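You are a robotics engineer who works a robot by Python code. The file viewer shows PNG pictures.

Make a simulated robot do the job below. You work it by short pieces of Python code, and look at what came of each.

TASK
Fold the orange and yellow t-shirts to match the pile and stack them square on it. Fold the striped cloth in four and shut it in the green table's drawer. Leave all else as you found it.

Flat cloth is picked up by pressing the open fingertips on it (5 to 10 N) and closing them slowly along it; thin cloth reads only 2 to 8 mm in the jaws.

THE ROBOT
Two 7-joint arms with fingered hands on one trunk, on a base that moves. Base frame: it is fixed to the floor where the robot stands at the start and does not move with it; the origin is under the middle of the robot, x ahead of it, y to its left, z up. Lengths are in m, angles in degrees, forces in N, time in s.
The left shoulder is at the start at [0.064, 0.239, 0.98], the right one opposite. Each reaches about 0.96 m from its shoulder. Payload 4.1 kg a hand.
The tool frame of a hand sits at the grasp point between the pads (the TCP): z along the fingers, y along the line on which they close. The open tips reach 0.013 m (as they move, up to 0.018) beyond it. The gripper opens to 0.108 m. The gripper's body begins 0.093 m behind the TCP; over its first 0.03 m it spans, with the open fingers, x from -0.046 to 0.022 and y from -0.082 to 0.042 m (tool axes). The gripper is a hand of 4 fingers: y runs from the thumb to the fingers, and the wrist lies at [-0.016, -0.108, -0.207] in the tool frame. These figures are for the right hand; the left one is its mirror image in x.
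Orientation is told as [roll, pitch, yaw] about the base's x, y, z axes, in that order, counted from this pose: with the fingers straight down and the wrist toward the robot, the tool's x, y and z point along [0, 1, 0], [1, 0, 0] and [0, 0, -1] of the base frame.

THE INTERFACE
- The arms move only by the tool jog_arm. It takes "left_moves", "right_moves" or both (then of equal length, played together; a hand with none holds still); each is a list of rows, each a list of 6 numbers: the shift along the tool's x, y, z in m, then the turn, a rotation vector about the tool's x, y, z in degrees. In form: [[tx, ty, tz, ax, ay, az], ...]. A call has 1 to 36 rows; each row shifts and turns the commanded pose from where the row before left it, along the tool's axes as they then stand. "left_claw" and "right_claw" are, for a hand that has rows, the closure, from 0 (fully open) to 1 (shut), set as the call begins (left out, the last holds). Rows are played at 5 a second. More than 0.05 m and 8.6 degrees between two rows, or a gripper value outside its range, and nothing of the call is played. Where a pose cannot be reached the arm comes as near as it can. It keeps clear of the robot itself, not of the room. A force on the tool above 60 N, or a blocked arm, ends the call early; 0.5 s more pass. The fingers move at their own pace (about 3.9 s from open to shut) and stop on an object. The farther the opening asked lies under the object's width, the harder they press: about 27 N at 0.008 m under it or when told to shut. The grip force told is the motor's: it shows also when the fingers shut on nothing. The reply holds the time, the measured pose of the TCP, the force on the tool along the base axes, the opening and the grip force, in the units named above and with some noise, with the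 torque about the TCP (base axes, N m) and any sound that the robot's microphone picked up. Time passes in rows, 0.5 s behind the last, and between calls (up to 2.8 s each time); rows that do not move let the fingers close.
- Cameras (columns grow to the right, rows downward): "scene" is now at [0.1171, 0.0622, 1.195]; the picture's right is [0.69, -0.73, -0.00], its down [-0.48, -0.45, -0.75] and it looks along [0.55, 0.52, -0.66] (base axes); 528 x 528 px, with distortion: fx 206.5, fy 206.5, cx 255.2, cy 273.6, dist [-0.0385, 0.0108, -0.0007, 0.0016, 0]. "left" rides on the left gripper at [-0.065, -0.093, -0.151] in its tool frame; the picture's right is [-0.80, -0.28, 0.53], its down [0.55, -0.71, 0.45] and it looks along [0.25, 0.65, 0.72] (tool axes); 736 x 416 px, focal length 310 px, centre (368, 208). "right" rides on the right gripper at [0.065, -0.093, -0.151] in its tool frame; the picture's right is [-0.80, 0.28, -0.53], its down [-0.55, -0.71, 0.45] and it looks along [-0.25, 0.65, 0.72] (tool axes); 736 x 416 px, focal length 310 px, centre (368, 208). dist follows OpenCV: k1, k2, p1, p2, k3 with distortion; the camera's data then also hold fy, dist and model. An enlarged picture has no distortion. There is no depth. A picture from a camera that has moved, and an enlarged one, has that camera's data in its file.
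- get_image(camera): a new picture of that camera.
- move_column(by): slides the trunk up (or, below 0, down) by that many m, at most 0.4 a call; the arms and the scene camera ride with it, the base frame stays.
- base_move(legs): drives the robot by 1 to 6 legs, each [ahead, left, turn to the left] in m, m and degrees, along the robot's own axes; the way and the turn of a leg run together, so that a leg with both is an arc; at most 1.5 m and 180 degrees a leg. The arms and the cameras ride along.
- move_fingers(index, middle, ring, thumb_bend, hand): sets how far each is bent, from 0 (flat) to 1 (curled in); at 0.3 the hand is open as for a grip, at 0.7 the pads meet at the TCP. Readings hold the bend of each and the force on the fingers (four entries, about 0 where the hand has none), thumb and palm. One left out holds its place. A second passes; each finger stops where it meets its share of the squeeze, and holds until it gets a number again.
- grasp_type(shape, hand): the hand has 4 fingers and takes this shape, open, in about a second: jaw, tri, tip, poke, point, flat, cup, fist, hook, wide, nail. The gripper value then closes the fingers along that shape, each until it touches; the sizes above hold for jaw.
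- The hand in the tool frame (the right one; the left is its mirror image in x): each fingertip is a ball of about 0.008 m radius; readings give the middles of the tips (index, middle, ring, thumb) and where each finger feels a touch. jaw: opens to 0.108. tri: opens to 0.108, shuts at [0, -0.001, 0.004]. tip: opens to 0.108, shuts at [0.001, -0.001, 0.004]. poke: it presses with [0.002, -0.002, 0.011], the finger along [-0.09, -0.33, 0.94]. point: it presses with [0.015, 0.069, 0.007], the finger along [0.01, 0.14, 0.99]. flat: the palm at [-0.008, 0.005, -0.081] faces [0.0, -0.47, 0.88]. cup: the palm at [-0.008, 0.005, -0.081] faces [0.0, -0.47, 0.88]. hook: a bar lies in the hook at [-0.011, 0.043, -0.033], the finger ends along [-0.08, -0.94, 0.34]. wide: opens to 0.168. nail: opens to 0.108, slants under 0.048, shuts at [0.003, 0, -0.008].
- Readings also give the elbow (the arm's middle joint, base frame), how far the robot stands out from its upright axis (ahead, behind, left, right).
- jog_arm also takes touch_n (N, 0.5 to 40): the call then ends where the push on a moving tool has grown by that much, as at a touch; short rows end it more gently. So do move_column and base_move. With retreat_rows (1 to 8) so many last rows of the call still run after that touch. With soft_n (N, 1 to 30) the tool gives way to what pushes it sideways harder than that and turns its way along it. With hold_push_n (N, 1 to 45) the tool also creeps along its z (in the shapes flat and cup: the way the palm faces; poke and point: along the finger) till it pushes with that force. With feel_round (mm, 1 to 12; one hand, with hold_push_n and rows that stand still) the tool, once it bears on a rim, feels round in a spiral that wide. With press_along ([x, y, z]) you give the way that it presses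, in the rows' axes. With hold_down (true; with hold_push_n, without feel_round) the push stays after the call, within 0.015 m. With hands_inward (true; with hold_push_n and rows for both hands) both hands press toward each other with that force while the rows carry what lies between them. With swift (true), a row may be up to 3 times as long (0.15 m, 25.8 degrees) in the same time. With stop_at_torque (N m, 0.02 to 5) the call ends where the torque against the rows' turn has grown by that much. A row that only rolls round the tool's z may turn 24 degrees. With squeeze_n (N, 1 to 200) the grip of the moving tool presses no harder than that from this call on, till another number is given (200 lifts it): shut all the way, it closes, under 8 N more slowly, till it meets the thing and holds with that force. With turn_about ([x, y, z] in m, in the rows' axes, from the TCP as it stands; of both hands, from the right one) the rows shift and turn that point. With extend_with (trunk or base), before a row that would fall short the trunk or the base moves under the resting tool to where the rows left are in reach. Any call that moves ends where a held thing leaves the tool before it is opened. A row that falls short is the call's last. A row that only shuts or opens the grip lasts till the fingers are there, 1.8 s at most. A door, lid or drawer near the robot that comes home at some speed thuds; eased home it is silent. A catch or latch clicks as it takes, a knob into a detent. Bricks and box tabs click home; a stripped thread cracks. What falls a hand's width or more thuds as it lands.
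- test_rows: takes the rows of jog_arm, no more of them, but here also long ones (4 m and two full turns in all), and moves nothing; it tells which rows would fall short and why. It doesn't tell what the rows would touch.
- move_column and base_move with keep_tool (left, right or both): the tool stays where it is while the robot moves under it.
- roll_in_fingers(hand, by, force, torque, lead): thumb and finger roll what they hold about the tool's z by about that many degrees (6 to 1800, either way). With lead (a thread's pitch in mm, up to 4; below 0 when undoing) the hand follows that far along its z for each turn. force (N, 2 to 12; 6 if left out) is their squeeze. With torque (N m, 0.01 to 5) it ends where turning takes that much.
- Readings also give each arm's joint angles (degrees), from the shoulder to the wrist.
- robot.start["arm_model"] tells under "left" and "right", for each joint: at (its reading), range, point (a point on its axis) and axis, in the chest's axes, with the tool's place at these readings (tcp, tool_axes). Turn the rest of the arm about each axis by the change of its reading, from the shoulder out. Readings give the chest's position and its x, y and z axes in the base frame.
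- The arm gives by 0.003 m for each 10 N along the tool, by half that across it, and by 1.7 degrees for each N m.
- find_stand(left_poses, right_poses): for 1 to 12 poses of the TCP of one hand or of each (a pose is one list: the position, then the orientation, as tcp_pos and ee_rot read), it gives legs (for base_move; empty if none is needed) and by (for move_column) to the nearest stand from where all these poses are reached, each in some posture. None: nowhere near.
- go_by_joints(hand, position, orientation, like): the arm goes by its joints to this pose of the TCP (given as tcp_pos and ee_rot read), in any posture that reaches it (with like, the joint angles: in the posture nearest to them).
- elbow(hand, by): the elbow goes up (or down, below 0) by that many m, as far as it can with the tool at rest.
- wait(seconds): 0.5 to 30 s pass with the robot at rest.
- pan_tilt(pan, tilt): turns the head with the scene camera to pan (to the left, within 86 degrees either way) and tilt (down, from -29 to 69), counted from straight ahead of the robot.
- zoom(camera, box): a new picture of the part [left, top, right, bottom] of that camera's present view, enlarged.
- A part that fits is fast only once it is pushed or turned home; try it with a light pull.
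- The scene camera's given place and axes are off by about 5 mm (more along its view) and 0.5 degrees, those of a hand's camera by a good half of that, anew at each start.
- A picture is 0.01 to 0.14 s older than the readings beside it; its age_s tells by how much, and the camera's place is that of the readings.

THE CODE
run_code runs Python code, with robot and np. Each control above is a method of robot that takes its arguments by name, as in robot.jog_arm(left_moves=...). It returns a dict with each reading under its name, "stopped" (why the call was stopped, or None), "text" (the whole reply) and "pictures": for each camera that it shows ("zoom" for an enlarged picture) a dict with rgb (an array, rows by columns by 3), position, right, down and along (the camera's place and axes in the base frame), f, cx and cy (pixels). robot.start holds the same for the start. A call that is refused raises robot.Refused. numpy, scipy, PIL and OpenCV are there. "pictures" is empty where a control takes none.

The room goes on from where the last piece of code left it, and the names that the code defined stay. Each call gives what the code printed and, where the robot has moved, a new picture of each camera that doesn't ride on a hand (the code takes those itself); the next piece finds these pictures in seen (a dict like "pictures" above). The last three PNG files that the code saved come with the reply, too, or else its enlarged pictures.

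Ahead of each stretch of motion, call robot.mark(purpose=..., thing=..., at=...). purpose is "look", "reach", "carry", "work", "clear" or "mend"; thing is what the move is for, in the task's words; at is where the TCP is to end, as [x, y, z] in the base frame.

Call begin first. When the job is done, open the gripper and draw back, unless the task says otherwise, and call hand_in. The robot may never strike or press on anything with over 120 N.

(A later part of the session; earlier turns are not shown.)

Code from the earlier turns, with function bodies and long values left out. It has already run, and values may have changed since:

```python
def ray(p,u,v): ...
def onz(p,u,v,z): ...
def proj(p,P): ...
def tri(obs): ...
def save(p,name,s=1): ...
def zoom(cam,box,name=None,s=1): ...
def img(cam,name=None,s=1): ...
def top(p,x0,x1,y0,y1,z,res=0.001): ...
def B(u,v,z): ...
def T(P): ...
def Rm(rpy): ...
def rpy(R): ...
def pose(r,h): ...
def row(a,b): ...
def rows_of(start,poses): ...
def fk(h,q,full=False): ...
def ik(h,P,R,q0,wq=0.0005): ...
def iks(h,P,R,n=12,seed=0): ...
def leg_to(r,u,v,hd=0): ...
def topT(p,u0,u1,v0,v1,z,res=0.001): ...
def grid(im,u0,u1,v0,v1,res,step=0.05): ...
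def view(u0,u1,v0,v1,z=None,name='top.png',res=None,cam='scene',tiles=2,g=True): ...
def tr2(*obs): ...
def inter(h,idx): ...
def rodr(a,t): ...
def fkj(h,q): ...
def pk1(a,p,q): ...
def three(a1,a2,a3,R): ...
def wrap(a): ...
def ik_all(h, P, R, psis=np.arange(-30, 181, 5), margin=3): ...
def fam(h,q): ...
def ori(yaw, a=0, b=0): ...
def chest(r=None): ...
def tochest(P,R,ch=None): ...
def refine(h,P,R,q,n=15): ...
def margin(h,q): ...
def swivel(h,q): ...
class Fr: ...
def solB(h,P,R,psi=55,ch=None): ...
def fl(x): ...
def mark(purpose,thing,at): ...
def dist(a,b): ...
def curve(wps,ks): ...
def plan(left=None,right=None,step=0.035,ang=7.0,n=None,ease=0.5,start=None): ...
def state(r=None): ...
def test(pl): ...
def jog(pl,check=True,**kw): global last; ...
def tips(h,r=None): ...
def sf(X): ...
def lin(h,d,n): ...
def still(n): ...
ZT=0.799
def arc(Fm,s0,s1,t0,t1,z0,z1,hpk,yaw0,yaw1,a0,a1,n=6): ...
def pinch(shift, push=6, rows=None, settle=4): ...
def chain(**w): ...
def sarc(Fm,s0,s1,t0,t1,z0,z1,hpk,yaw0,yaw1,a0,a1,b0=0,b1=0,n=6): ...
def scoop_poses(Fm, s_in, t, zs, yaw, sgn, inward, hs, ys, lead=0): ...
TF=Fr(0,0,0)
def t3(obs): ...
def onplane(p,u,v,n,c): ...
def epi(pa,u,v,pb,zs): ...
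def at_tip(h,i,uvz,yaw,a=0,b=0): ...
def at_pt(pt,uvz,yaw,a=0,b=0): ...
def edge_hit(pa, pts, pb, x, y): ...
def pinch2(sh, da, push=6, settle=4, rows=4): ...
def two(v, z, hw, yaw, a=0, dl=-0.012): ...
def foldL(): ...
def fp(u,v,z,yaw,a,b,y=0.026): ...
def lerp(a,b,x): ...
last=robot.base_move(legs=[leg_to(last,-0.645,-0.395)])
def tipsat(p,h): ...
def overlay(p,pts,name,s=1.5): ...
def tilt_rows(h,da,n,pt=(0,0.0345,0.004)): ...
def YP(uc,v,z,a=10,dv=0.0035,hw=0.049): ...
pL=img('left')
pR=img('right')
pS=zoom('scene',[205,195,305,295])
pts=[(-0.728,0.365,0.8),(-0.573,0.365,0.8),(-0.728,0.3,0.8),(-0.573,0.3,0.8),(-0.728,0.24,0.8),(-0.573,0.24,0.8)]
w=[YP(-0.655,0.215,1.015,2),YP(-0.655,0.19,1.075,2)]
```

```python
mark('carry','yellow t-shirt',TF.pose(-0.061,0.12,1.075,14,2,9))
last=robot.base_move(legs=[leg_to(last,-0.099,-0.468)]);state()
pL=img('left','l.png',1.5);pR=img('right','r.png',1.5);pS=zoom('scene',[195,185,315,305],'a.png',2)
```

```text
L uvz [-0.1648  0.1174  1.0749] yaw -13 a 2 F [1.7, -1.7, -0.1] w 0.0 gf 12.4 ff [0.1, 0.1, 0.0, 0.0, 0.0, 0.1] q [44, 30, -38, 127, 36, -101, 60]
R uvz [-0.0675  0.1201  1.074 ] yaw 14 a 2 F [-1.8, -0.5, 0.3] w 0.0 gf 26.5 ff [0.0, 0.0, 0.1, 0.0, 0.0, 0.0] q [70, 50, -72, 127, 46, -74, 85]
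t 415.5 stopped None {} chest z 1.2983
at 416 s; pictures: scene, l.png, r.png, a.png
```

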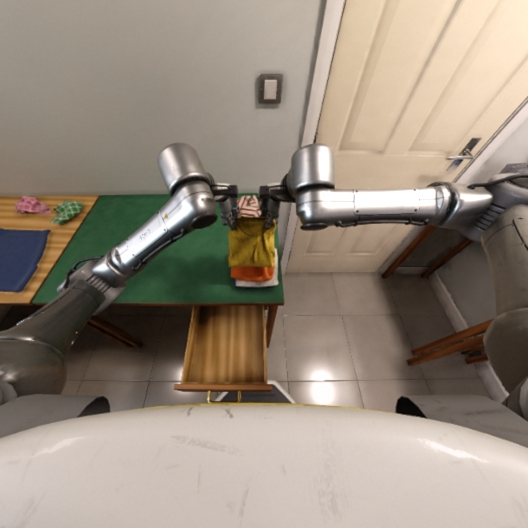

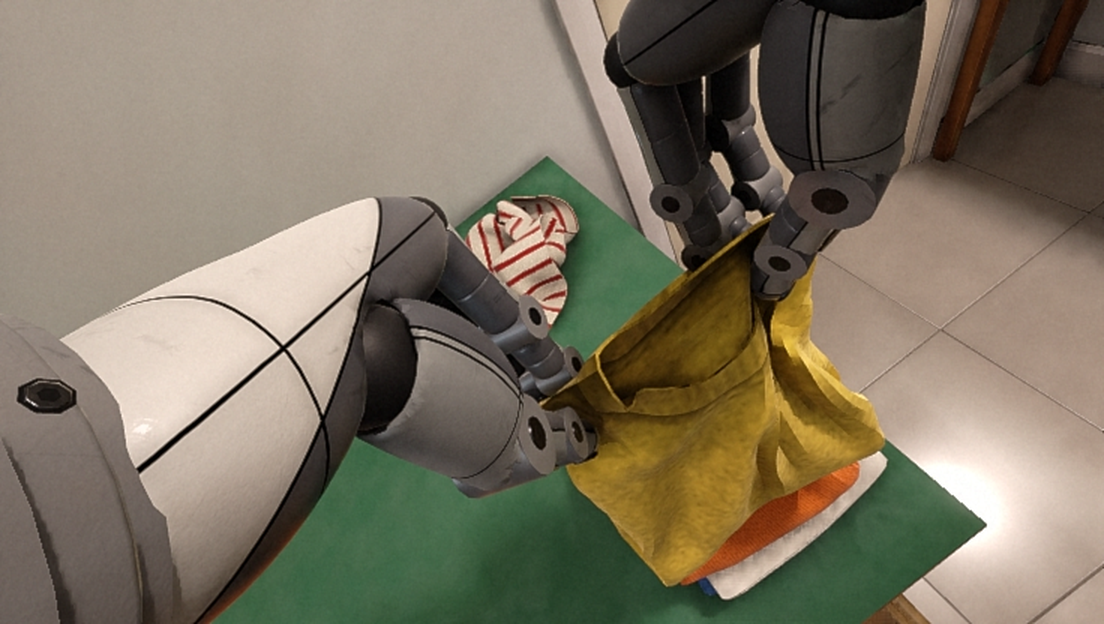

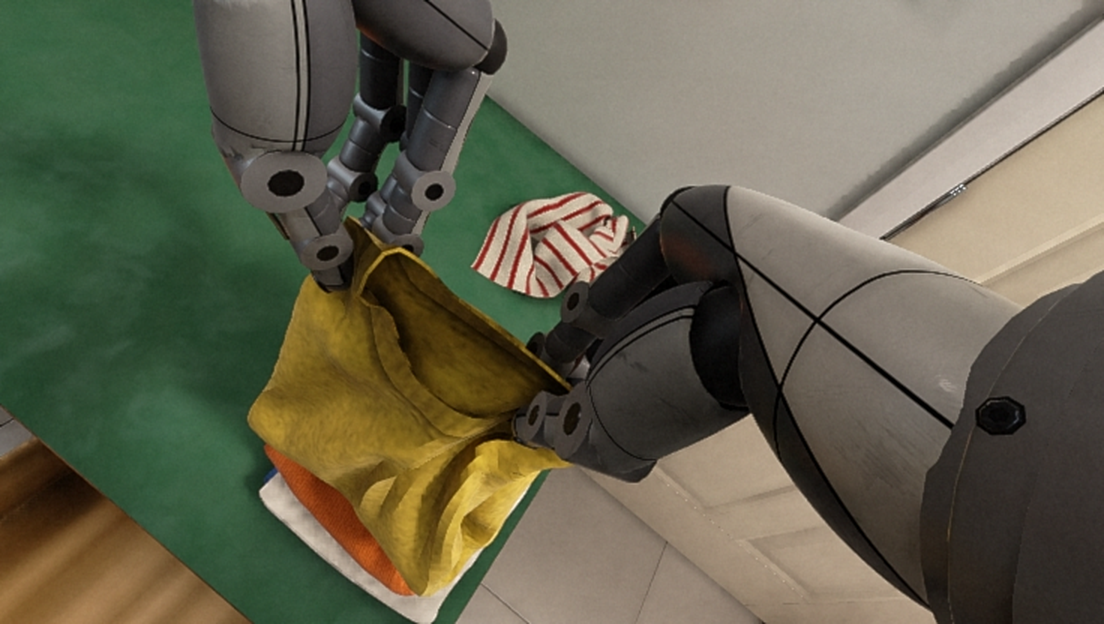

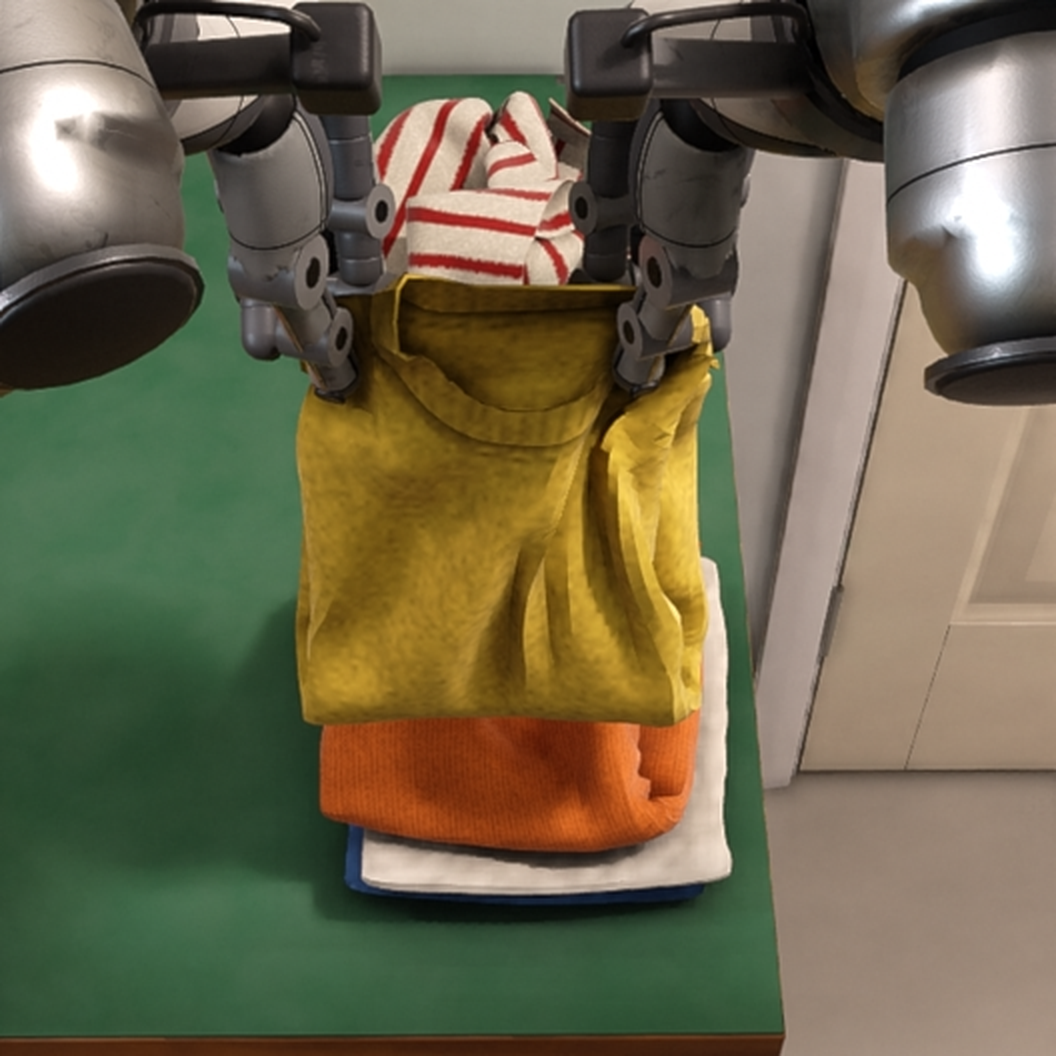

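```python
def t3p(l=None,r=None,s=None,ss=2):
    o=[]
    if l: o.append((pL,l[0]/1.5,l[1]/1.5))
    if r: o.append((pR,r[0]/1.5,r[1]/1.5))
    if s: o.append((pS,s[0]/ss,s[1]/ss))
    return t3(o)
print('yel L',t3p((669,584),(248,421),(305,723)))
print('yel R',t3p((886,441),(428,596),(678,724)))
print('white NL',t3p((722,598),(260,494),(364,886)))
print('white NR',t3p((887,460),(431,622),(732,876)))
print('orange NL',t3p((682,584),(264,449),(322,813)))
print('table corner',t3p((986,524),None,(784,1034)))
print(T(onz(pS,364/2,886/2,0.835)),T(onz(pS,732/2,876/2,0.835)),T(onz(pS,716/2,560/2,0.835)))
print(T(onz(pS,322/2,813/2,0.86)),T(onz(pS,560/2,850/2,0.86)),T(onz(pS,685/2,815/2,0.855)))
print(T(onz(pS,784/2,1034/2,ZT)))
print(last['robot x, y, heading'])
```

```text
yel L (array([-0.1908,  0.0723,  0.9206]), array([0.0047, 0.0033, 0.0043]))
yel R (array([-0.0476,  0.0589,  0.9408]), array([0.0038, 0.0046, 0.0041]))
white NL (array([-0.176 ,  0.0582,  0.8189]), array([0.0032, 0.003 , 0.0033]))
white NR (array([-0.0173,  0.0628,  0.8205]), array([0.0041, 0.0047, 0.0026]))
orange NL (array([-0.192 ,  0.0774,  0.8473]), array([0.0038, 0.0032, 0.0039]))
table corner (array([ 0.001, -0.003,  0.799]), array([0.0013, 0.0013]))
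[-0.1777  0.0492  0.835 ] [-0.0217  0.053   0.835 ] [-0.0172  0.2285  0.835 ]
[-0.1942  0.07    0.86  ] [-0.0951  0.0511  0.86  ] [-0.0421  0.0711  0.855 ]
[-0.0002 -0.0036  0.799 ]
[0.7504, 0.263, 94.5]
at 416 s; pictures: none, as the robot has not moved
```

```python
UY=-0.1065
w=[YP(UY,0.118,1.045,2),YP(UY,0.133,1.022,2),YP(UY,0.162,0.99,4),YP(UY,0.188,0.953,7)]
mark('carry','yellow t-shirt',YP(UY,0.21,0.9)[1])
jog(plan(left=[x[0] for x in w],right=[x[1] for x in w],step=0.016,ease=0.5))
pL=img('left','l.png',1.5);pR=img('right','r.png',1.5);pS=zoom('scene',[205,205,305,305],'a.png',2)
```

```text
11 rows: ok
L uvz [-0.1556  0.1865  0.9532] yaw -12 a 7 F [0.5, -0.1, -0.5] w 0.0 gf 12.4 ff [0.0, 0.0, 0.0, 0.0, 0.0, 0.0] q [42, 26, -44, 104, 32, -84, 52]
R uvz [-0.0572  0.1901  0.9523] yaw 14 a 7 F [-2.6, -0.5, 0.1] w 0.0 gf 26.9 ff [0.0, 0.0, 0.1, 0.0, 0.1, 0.0] q [64, 42, -77, 105, 46, -61, 73]
t 418.7 stopped None {"left joints allow a turn about the tool's z of": [140.0, -30.0], "right joints allow a turn about the tool's z of": [40.0, -130.0]} chest z 1.2988
at 419 s; pictures: scene, l.png, r.png, a.png
```

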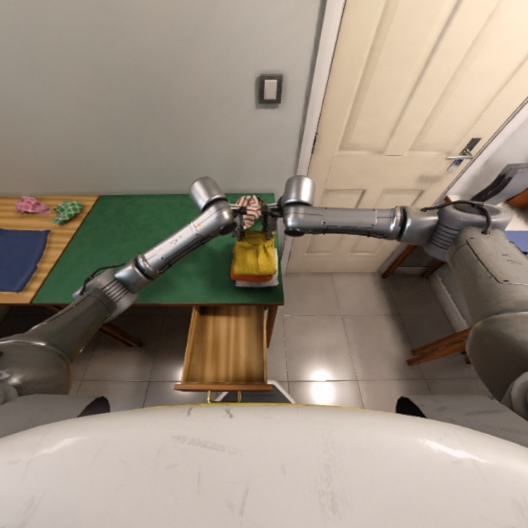

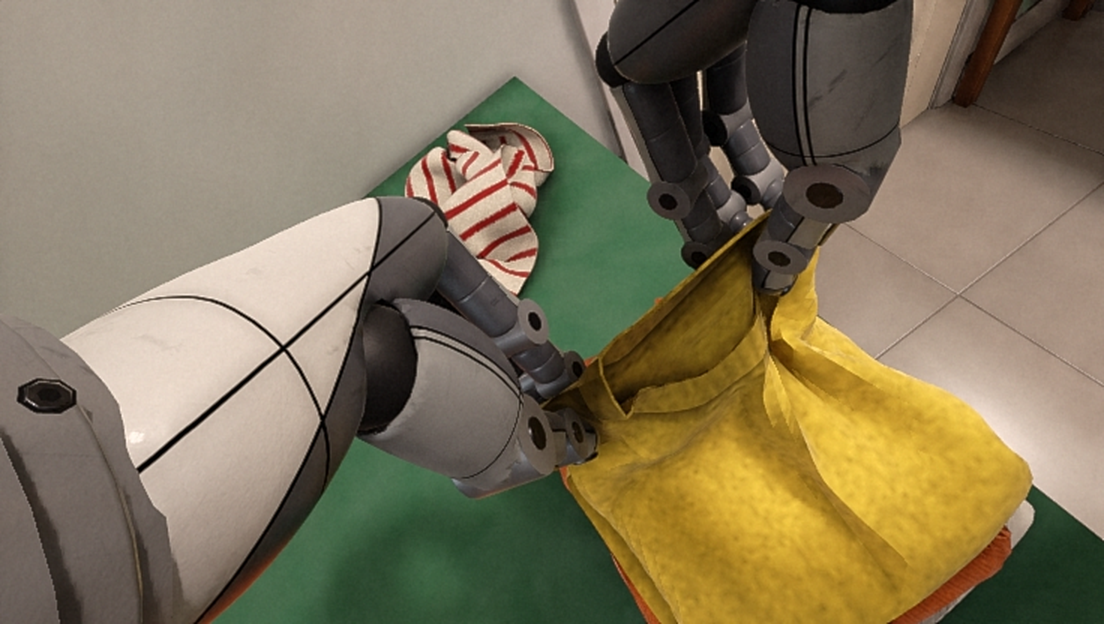

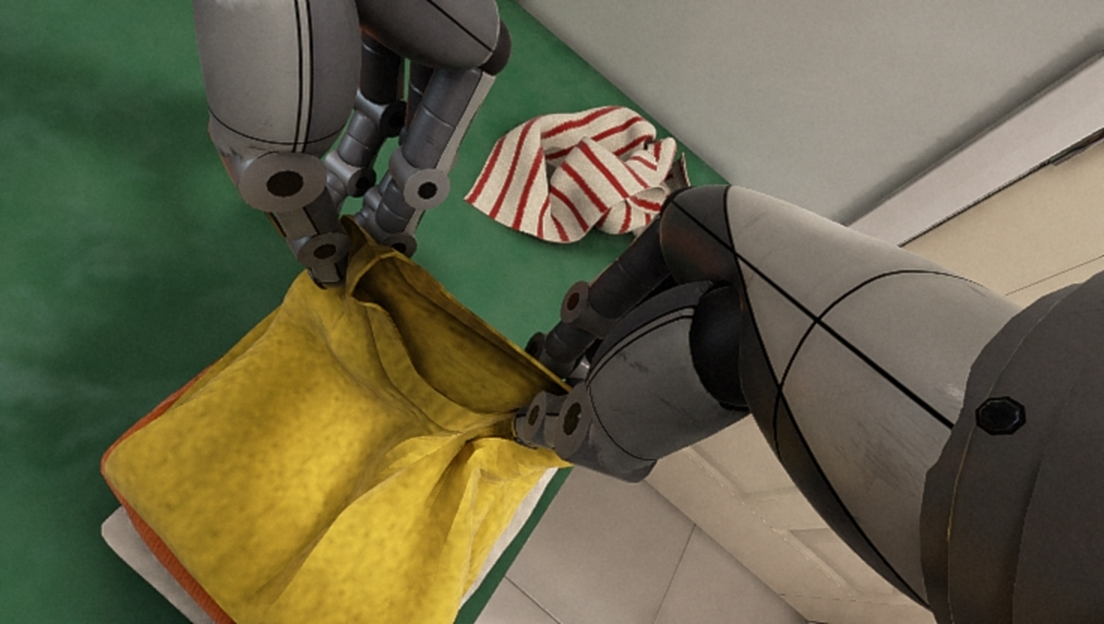

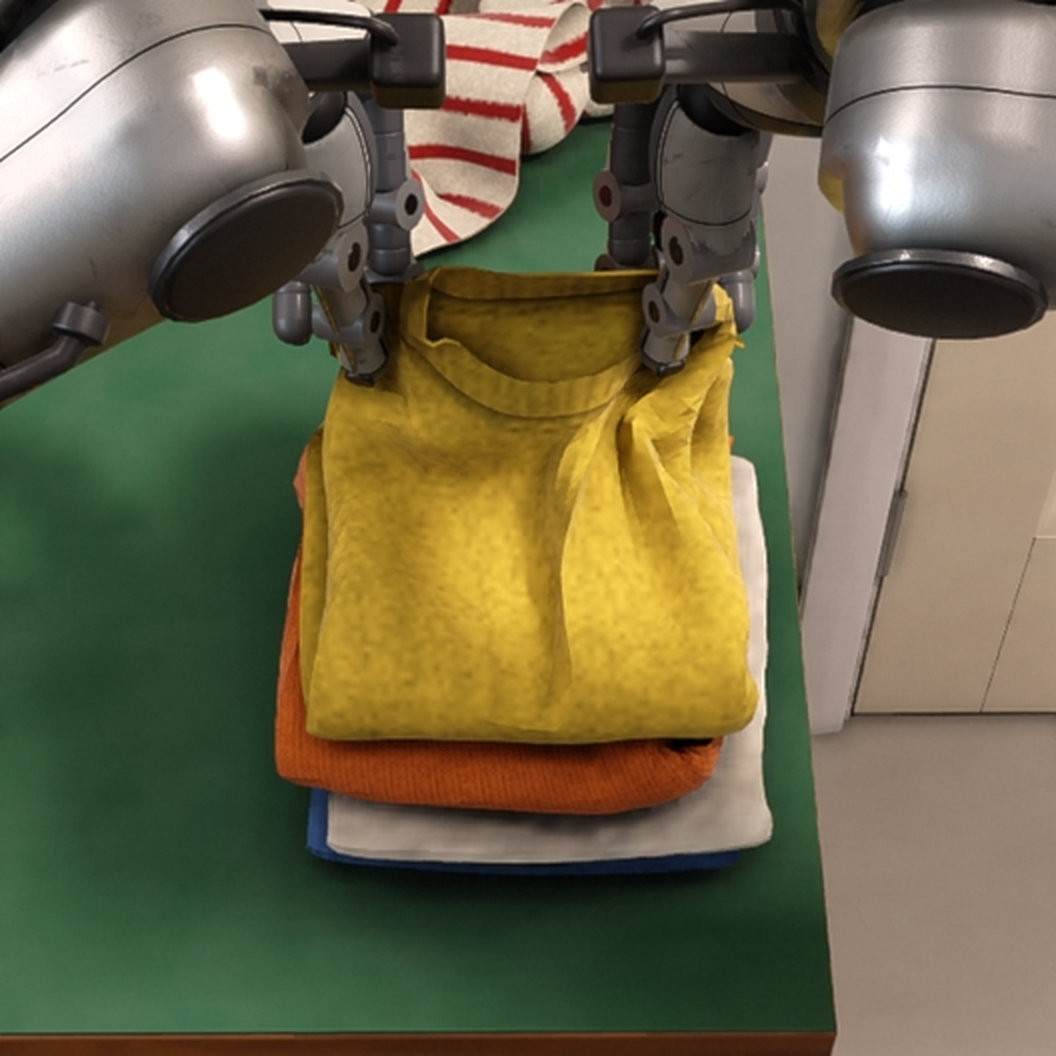

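```python
print('yel L',t3p(None,(105,468),(308,730)))
print('yel R',t3p((1031,475),None,(756,705)))
print('yel mid z=.89',T(onz(pS,530/2,744/2,0.89)),T(onz(pS,530/2,744/2,0.88)))
print('white NL',t3p(None,(103,530),(330,845)))
cL1=zoom('left',[240,50,400,210],'l.png',1.5);cR1=zoom('right',[295,30,475,210],'r.png',1.5)
```

```text
yel L (array([-0.1827,  0.0804,  0.8646]), array([0.0018, 0.0018]))
yel R (array([-0.0305,  0.0765,  0.8855]), array([0.0001, 0.0001]))
yel mid z=.89 [-0.1072  0.0584  0.89  ] [-0.1072  0.0649  0.88  ]
white NL (array([-0.1767,  0.0585,  0.8228]), array([0.0024, 0.0024]))
at 419 s; pictures: l.png, r.png
```

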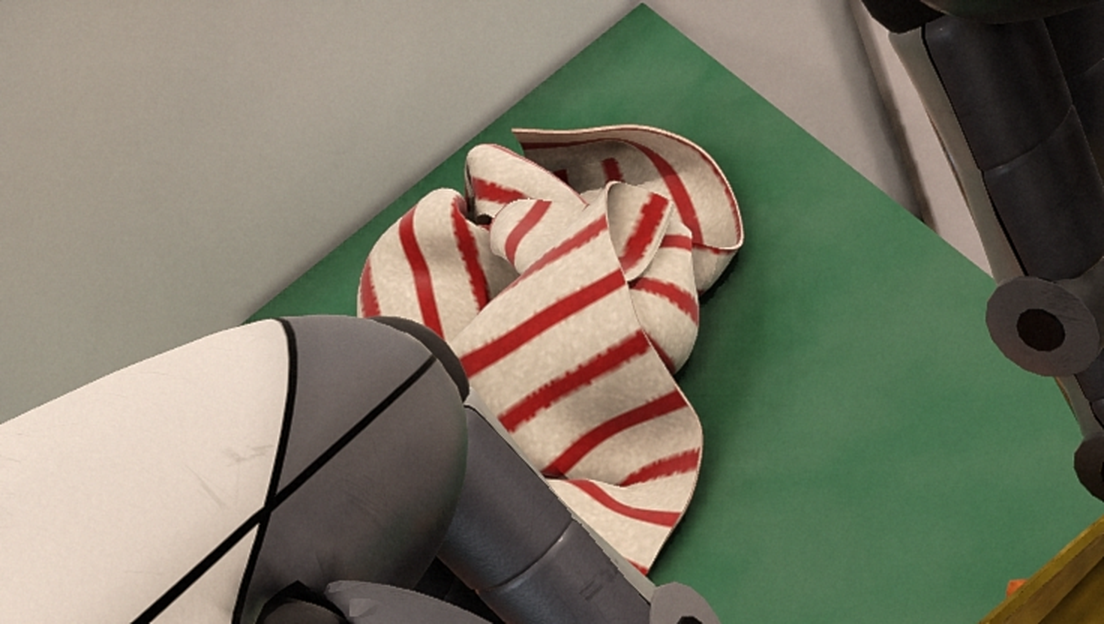

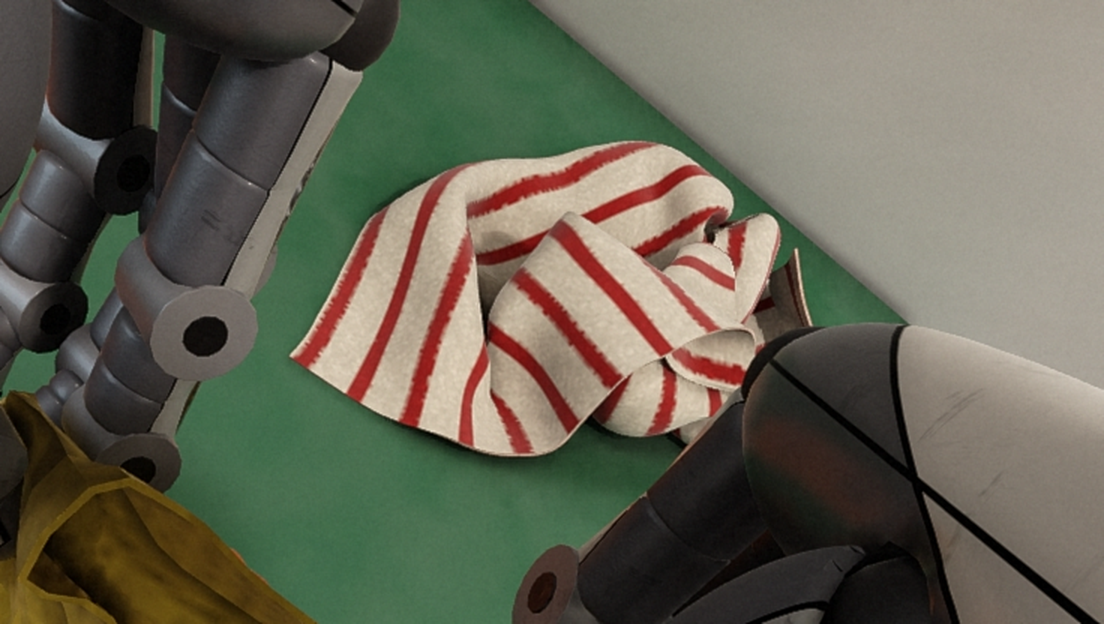

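```python
UY=-0.1045
w=[YP(UY,0.201,0.925,9),YP(UY,0.208,0.897,10)]
mark('carry','yellow t-shirt',w[-1][1])
jog(plan(left=[x[0] for x in w],right=[x[1] for x in w],step=0.014,ease=0.5))
mark('clear','yellow t-shirt',YP(UY,0.226,0.897)[1])
w=[YP(UY,0.226,0.897,4,hw=0.0455)]
jog(plan(left=[x[0] for x in w],right=[x[1] for x in w],n=8,ease=0),left_claw=0.55,right_claw=0.55)
print(tips('left').round(4),tips('right').round(4))
pL=img('left','l.png',1.5);pR=img('right','r.png',1.5);pS=zoom('scene',[205,205,305,305],'a.png',2)
```

```text
5 rows: ok
L uvz [-0.1534  0.2059  0.8972] yaw -12 a 10 F [-0.1, -1.3, 1.0] w 0.0 gf 12.8 ff [0.0, 0.0, 0.0, 0.0, 0.0, 0.0] q [42, 23, -46, 93, 32, -78, 49]
R uvz [-0.0562  0.2095  0.898 ] yaw 14 a 10 F [-1.1, -0.5, 2.1] w 0.0 gf 27.2 ff [0.0, 0.0, 0.0, 0.1, 0.0, 0.1] q [63, 38, -80, 95, 48, -55, 69]
t 420.4 stopped None {"left joints allow a turn about the tool's z of": [100.0, -30.0], "right joints allow a turn about the tool's z of": [40.0, -100.0]} chest z 1.2984
8 rows: ok
L uvz [-0.1502  0.2235  0.8964] yaw -12 a 5 F [0.6, -0.9, -0.2] w 0.048 gf 0.1 ff [0.1, 0.0, 0.0, 0.0, 0.1, 0.0] q [41, 23, -46, 92, 28, -73, 49]
R uvz [-0.0585  0.2278  0.8966] yaw 14 a 4 F [-0.7, 0.8, -0.2] w 0.049 gf 0.0 ff [0.1, 0.1, 0.0, 0.0, 0.0, 0.0] q [61, 38, -79, 93, 41, -52, 71]
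t 422.8 stopped None {"left joints allow a turn about the tool's z of": [110.0, -30.0], "right joints allow a turn about the tool's z of": [40.0, -30.0]} chest z 1.2984
[[-0.1343  0.2526  0.8913]
 [-0.1524  0.2556  0.8869]
 [-0.1709  0.2602  0.889 ]
 [-0.1599  0.1928  0.8959]] [[-0.0754  0.2564  0.892 ]
 [-0.0585  0.2597  0.8887]
 [-0.0391  0.265   0.8897]
 [-0.0479  0.1962  0.8952]]
at 423 s; pictures: scene, l.png, r.png, a.png
```

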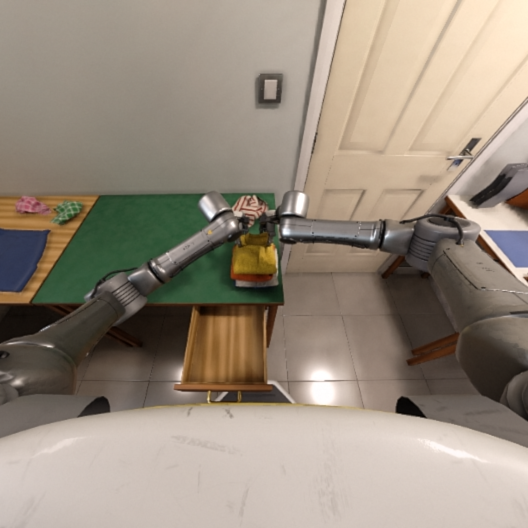

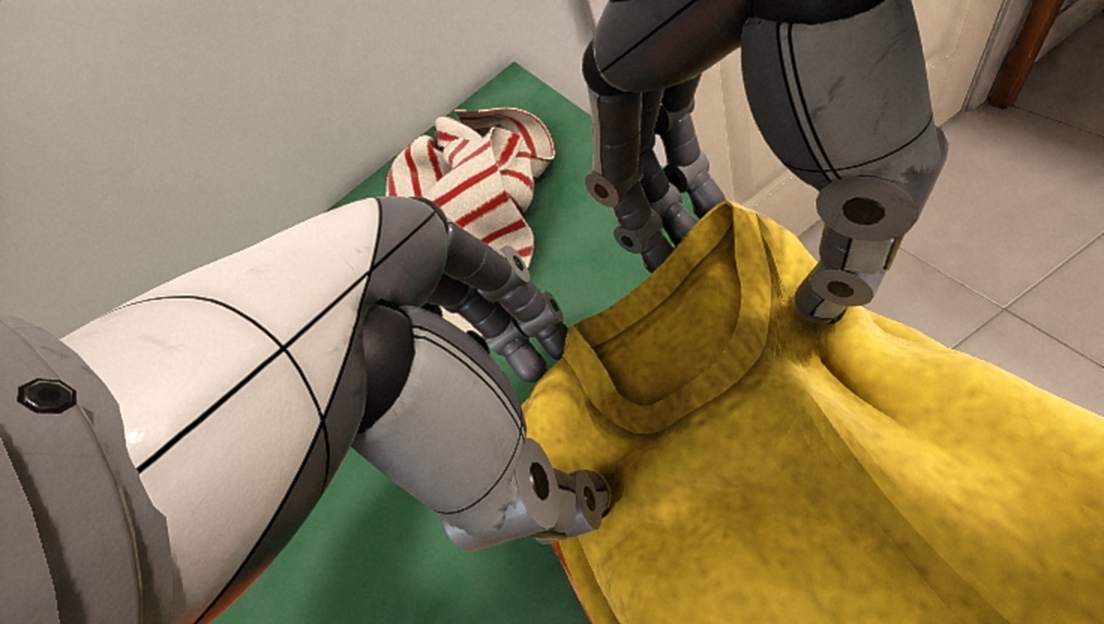

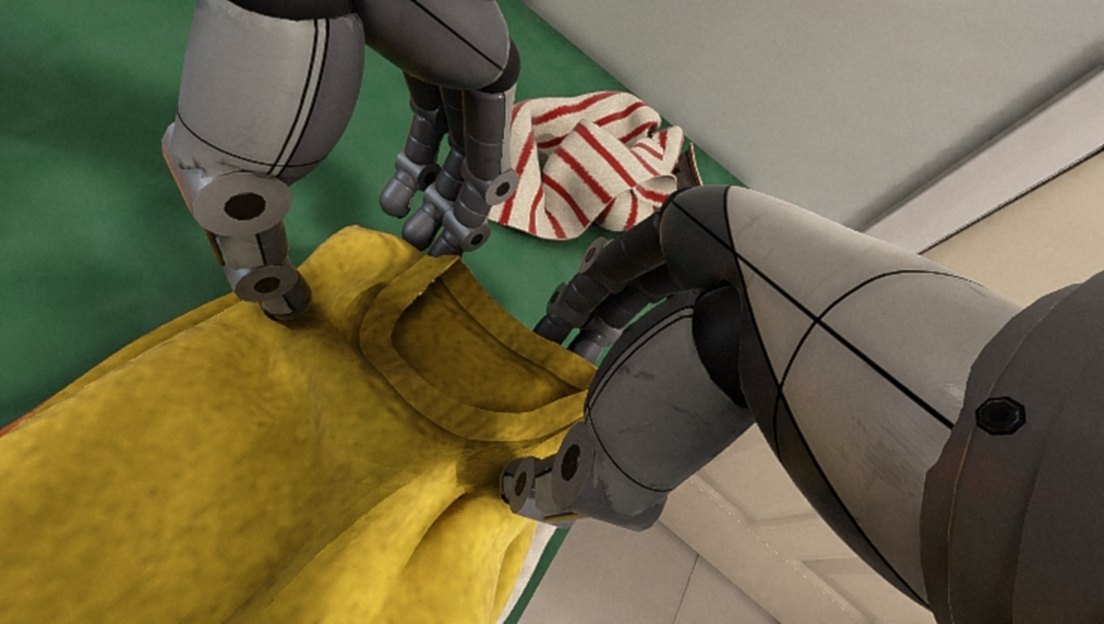

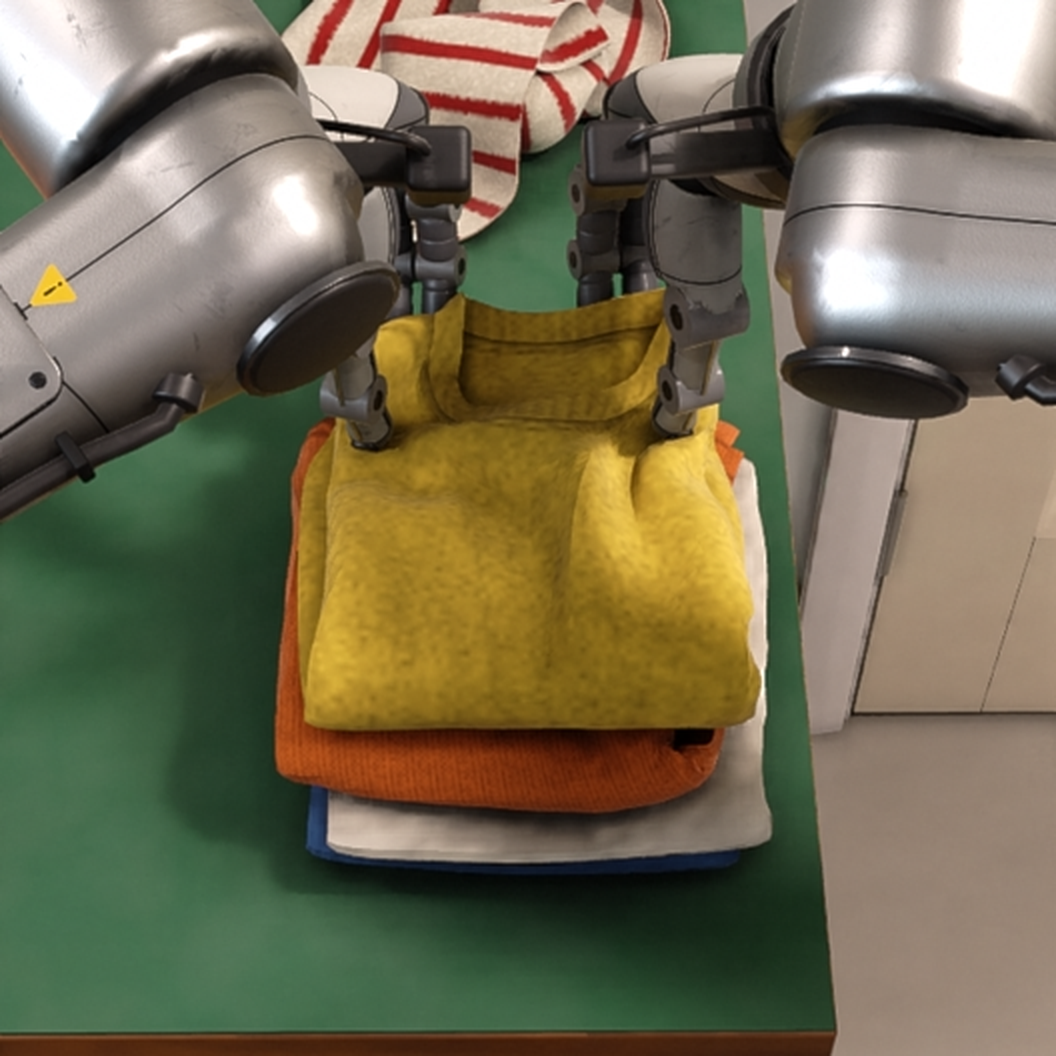

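```python
L=[YP(UY,0.238,0.907,5,hw=0.046)[0],YP(UY,0.256,0.935,5,hw=0.05)[0],TF.pose(-0.215,0.30,0.99,-20,0,-5)]
R=[YP(UY,0.238,0.907,5,hw=0.046)[1],YP(UY,0.256,0.935,5,hw=0.05)[1],TF.pose(-0.02,0.30,0.99,25,0,5)]
mark('clear','yellow t-shirt',R[-1])
jog(plan(left=L,right=R,step=0.02))
pL=img('left','l.png',1.5);pR=img('right','r.png',1.5);pS=zoom('scene',[195,185,315,305],'a.png',2)
```

```text
9 rows: ok
L uvz [-0.2151  0.3     0.9903] yaw -20 a -0 F [1.0, -0.8, -1.8] w 0.048 gf 0.1 ff [0.0, 0.0, 0.0, 0.1, 0.0, 0.0] q [50, 30, -41, 88, 41, -70, 33]
R uvz [-0.0201  0.3004  0.9902] yaw 25 a 0 F [-0.3, -0.4, -0.5] w 0.049 gf 0.2 ff [0.0, 0.1, 0.0, 0.0, 0.1, 0.0] q [70, 42, -77, 87, 58, -47, 46]
t 426.1 stopped None {"left joints allow a turn about the tool's z of": [80.0, -110.0], "right joints allow a turn about the tool's z of": [120.0, -70.0]} chest z 1.2989
at 426 s; pictures: scene, l.png, r.png, a.png
```

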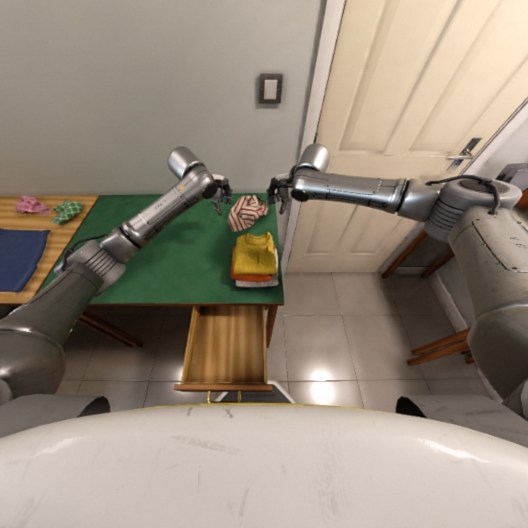

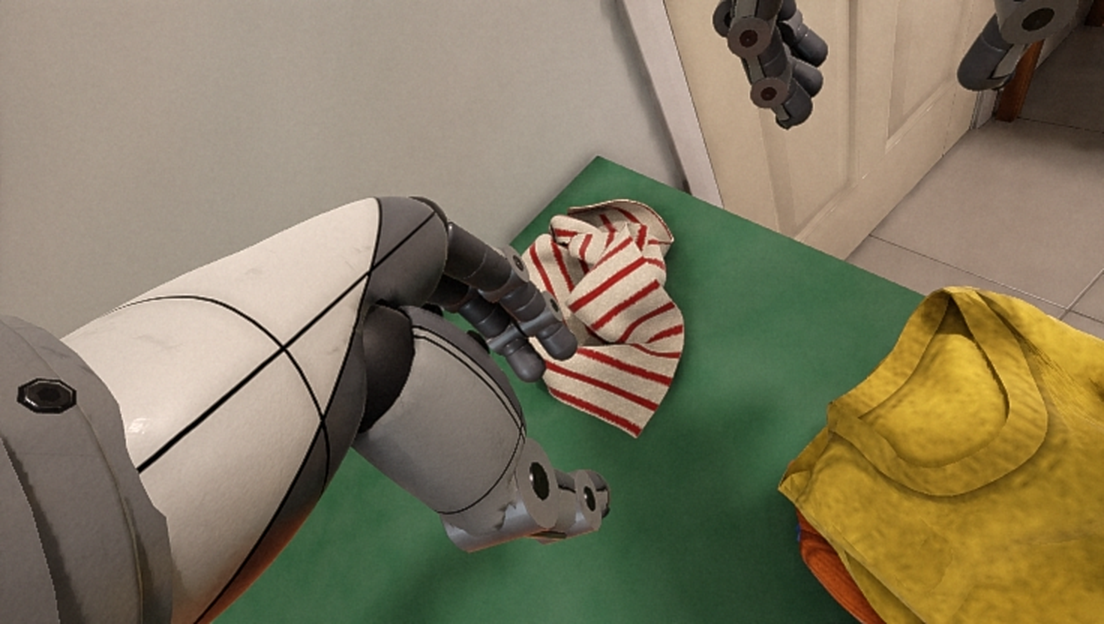

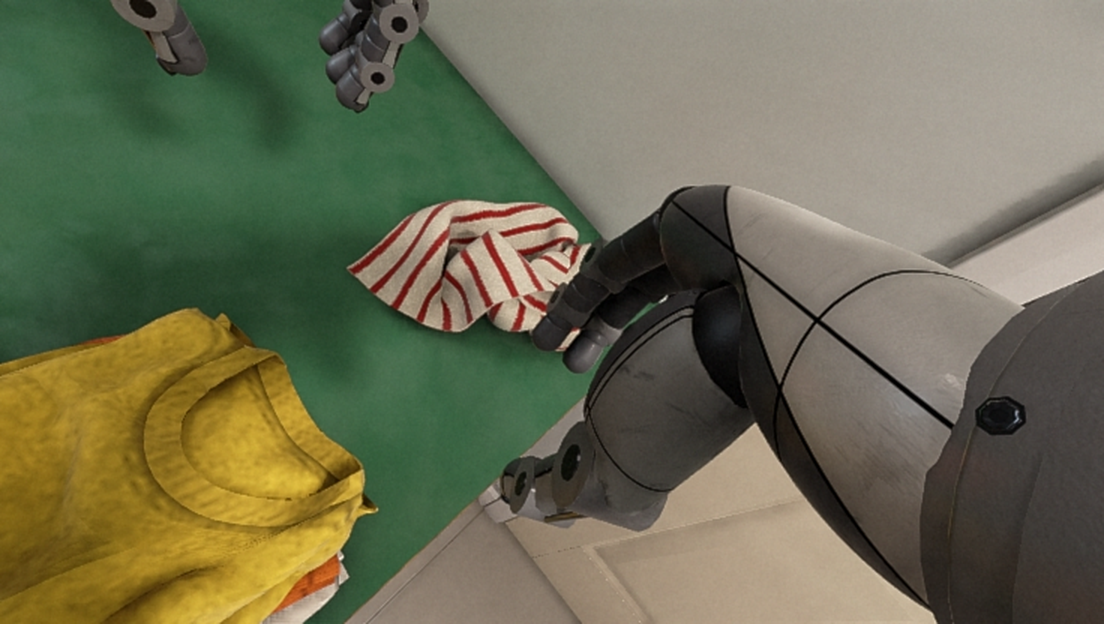

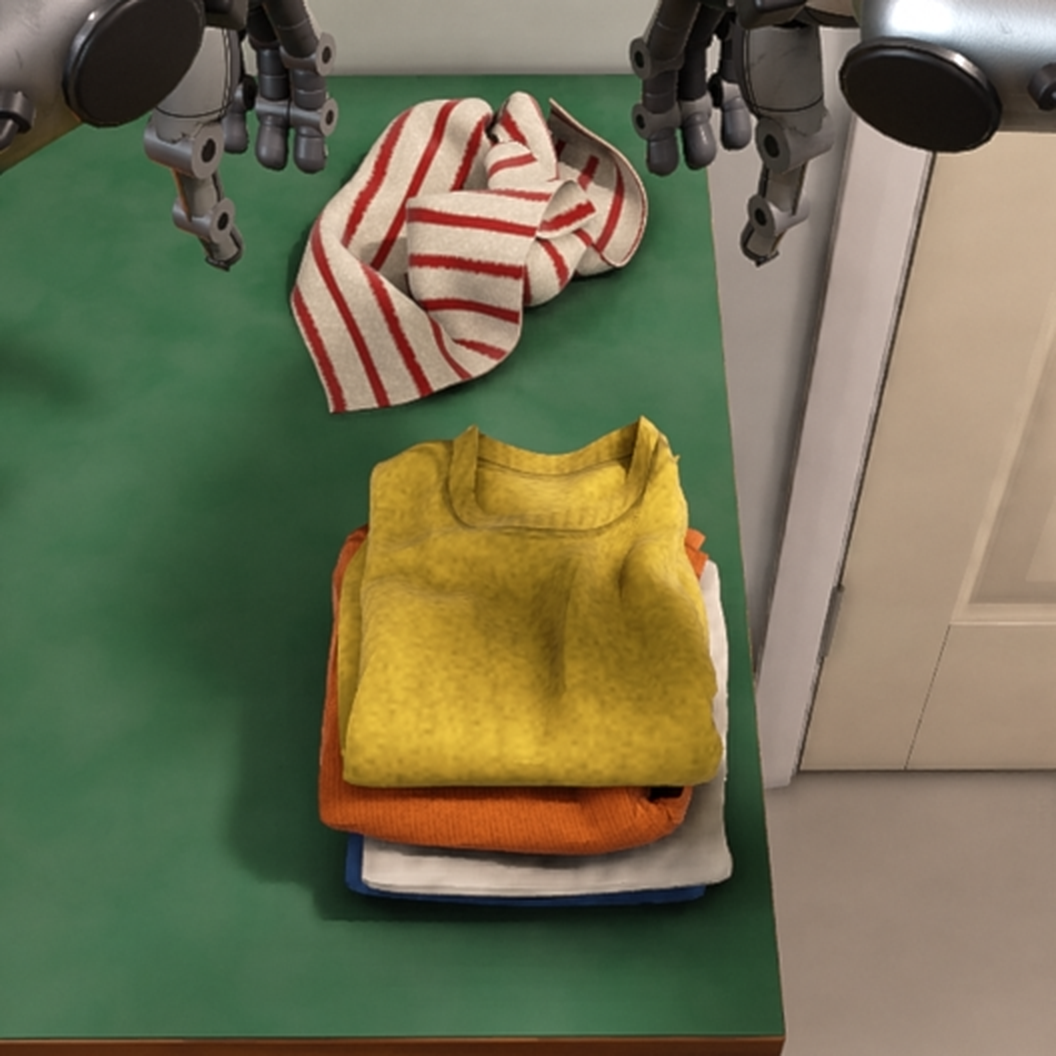

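```python
print('yel far-left shoulder',t3p((805,455),(192,309),(375,465)))
print('neck L',t3p((828,403),(272,352),(474,426)))
print('neck R',t3p((948,288),(360,463),(641,416)))
print('hem R',t3p(None,(377,510),(679,457)))
print('cloth A',t3p((637,436),(347,269),(331,412)))
cS=zoom('scene',[222,188,274,240],'a.png',2)
cL=zoom('left',[335,120,515,300],'l.png',1.6);cR=zoom('right',[220,100,400,280],'r.png',1.6)
```

```text
yel far-left shoulder (array([-0.1652,  0.2398,  0.8978]), array([0.0125, 0.0001, 0.0124]))
neck L (array([-0.1285,  0.2543,  0.8996]), array([0.0026, 0.0026, 0.0032]))
neck R (array([-0.0548,  0.2497,  0.9115]), array([0.0043, 0.005 , 0.0017]))
hem R (array([-0.0347,  0.2575,  0.8754]), array([0.0017, 0.0017]))
cloth A (array([-0.2069,  0.3621,  0.7997]), array([0.0046, 0.0035, 0.0054]))
at 426 s; pictures: a.png, l.png, r.png
```

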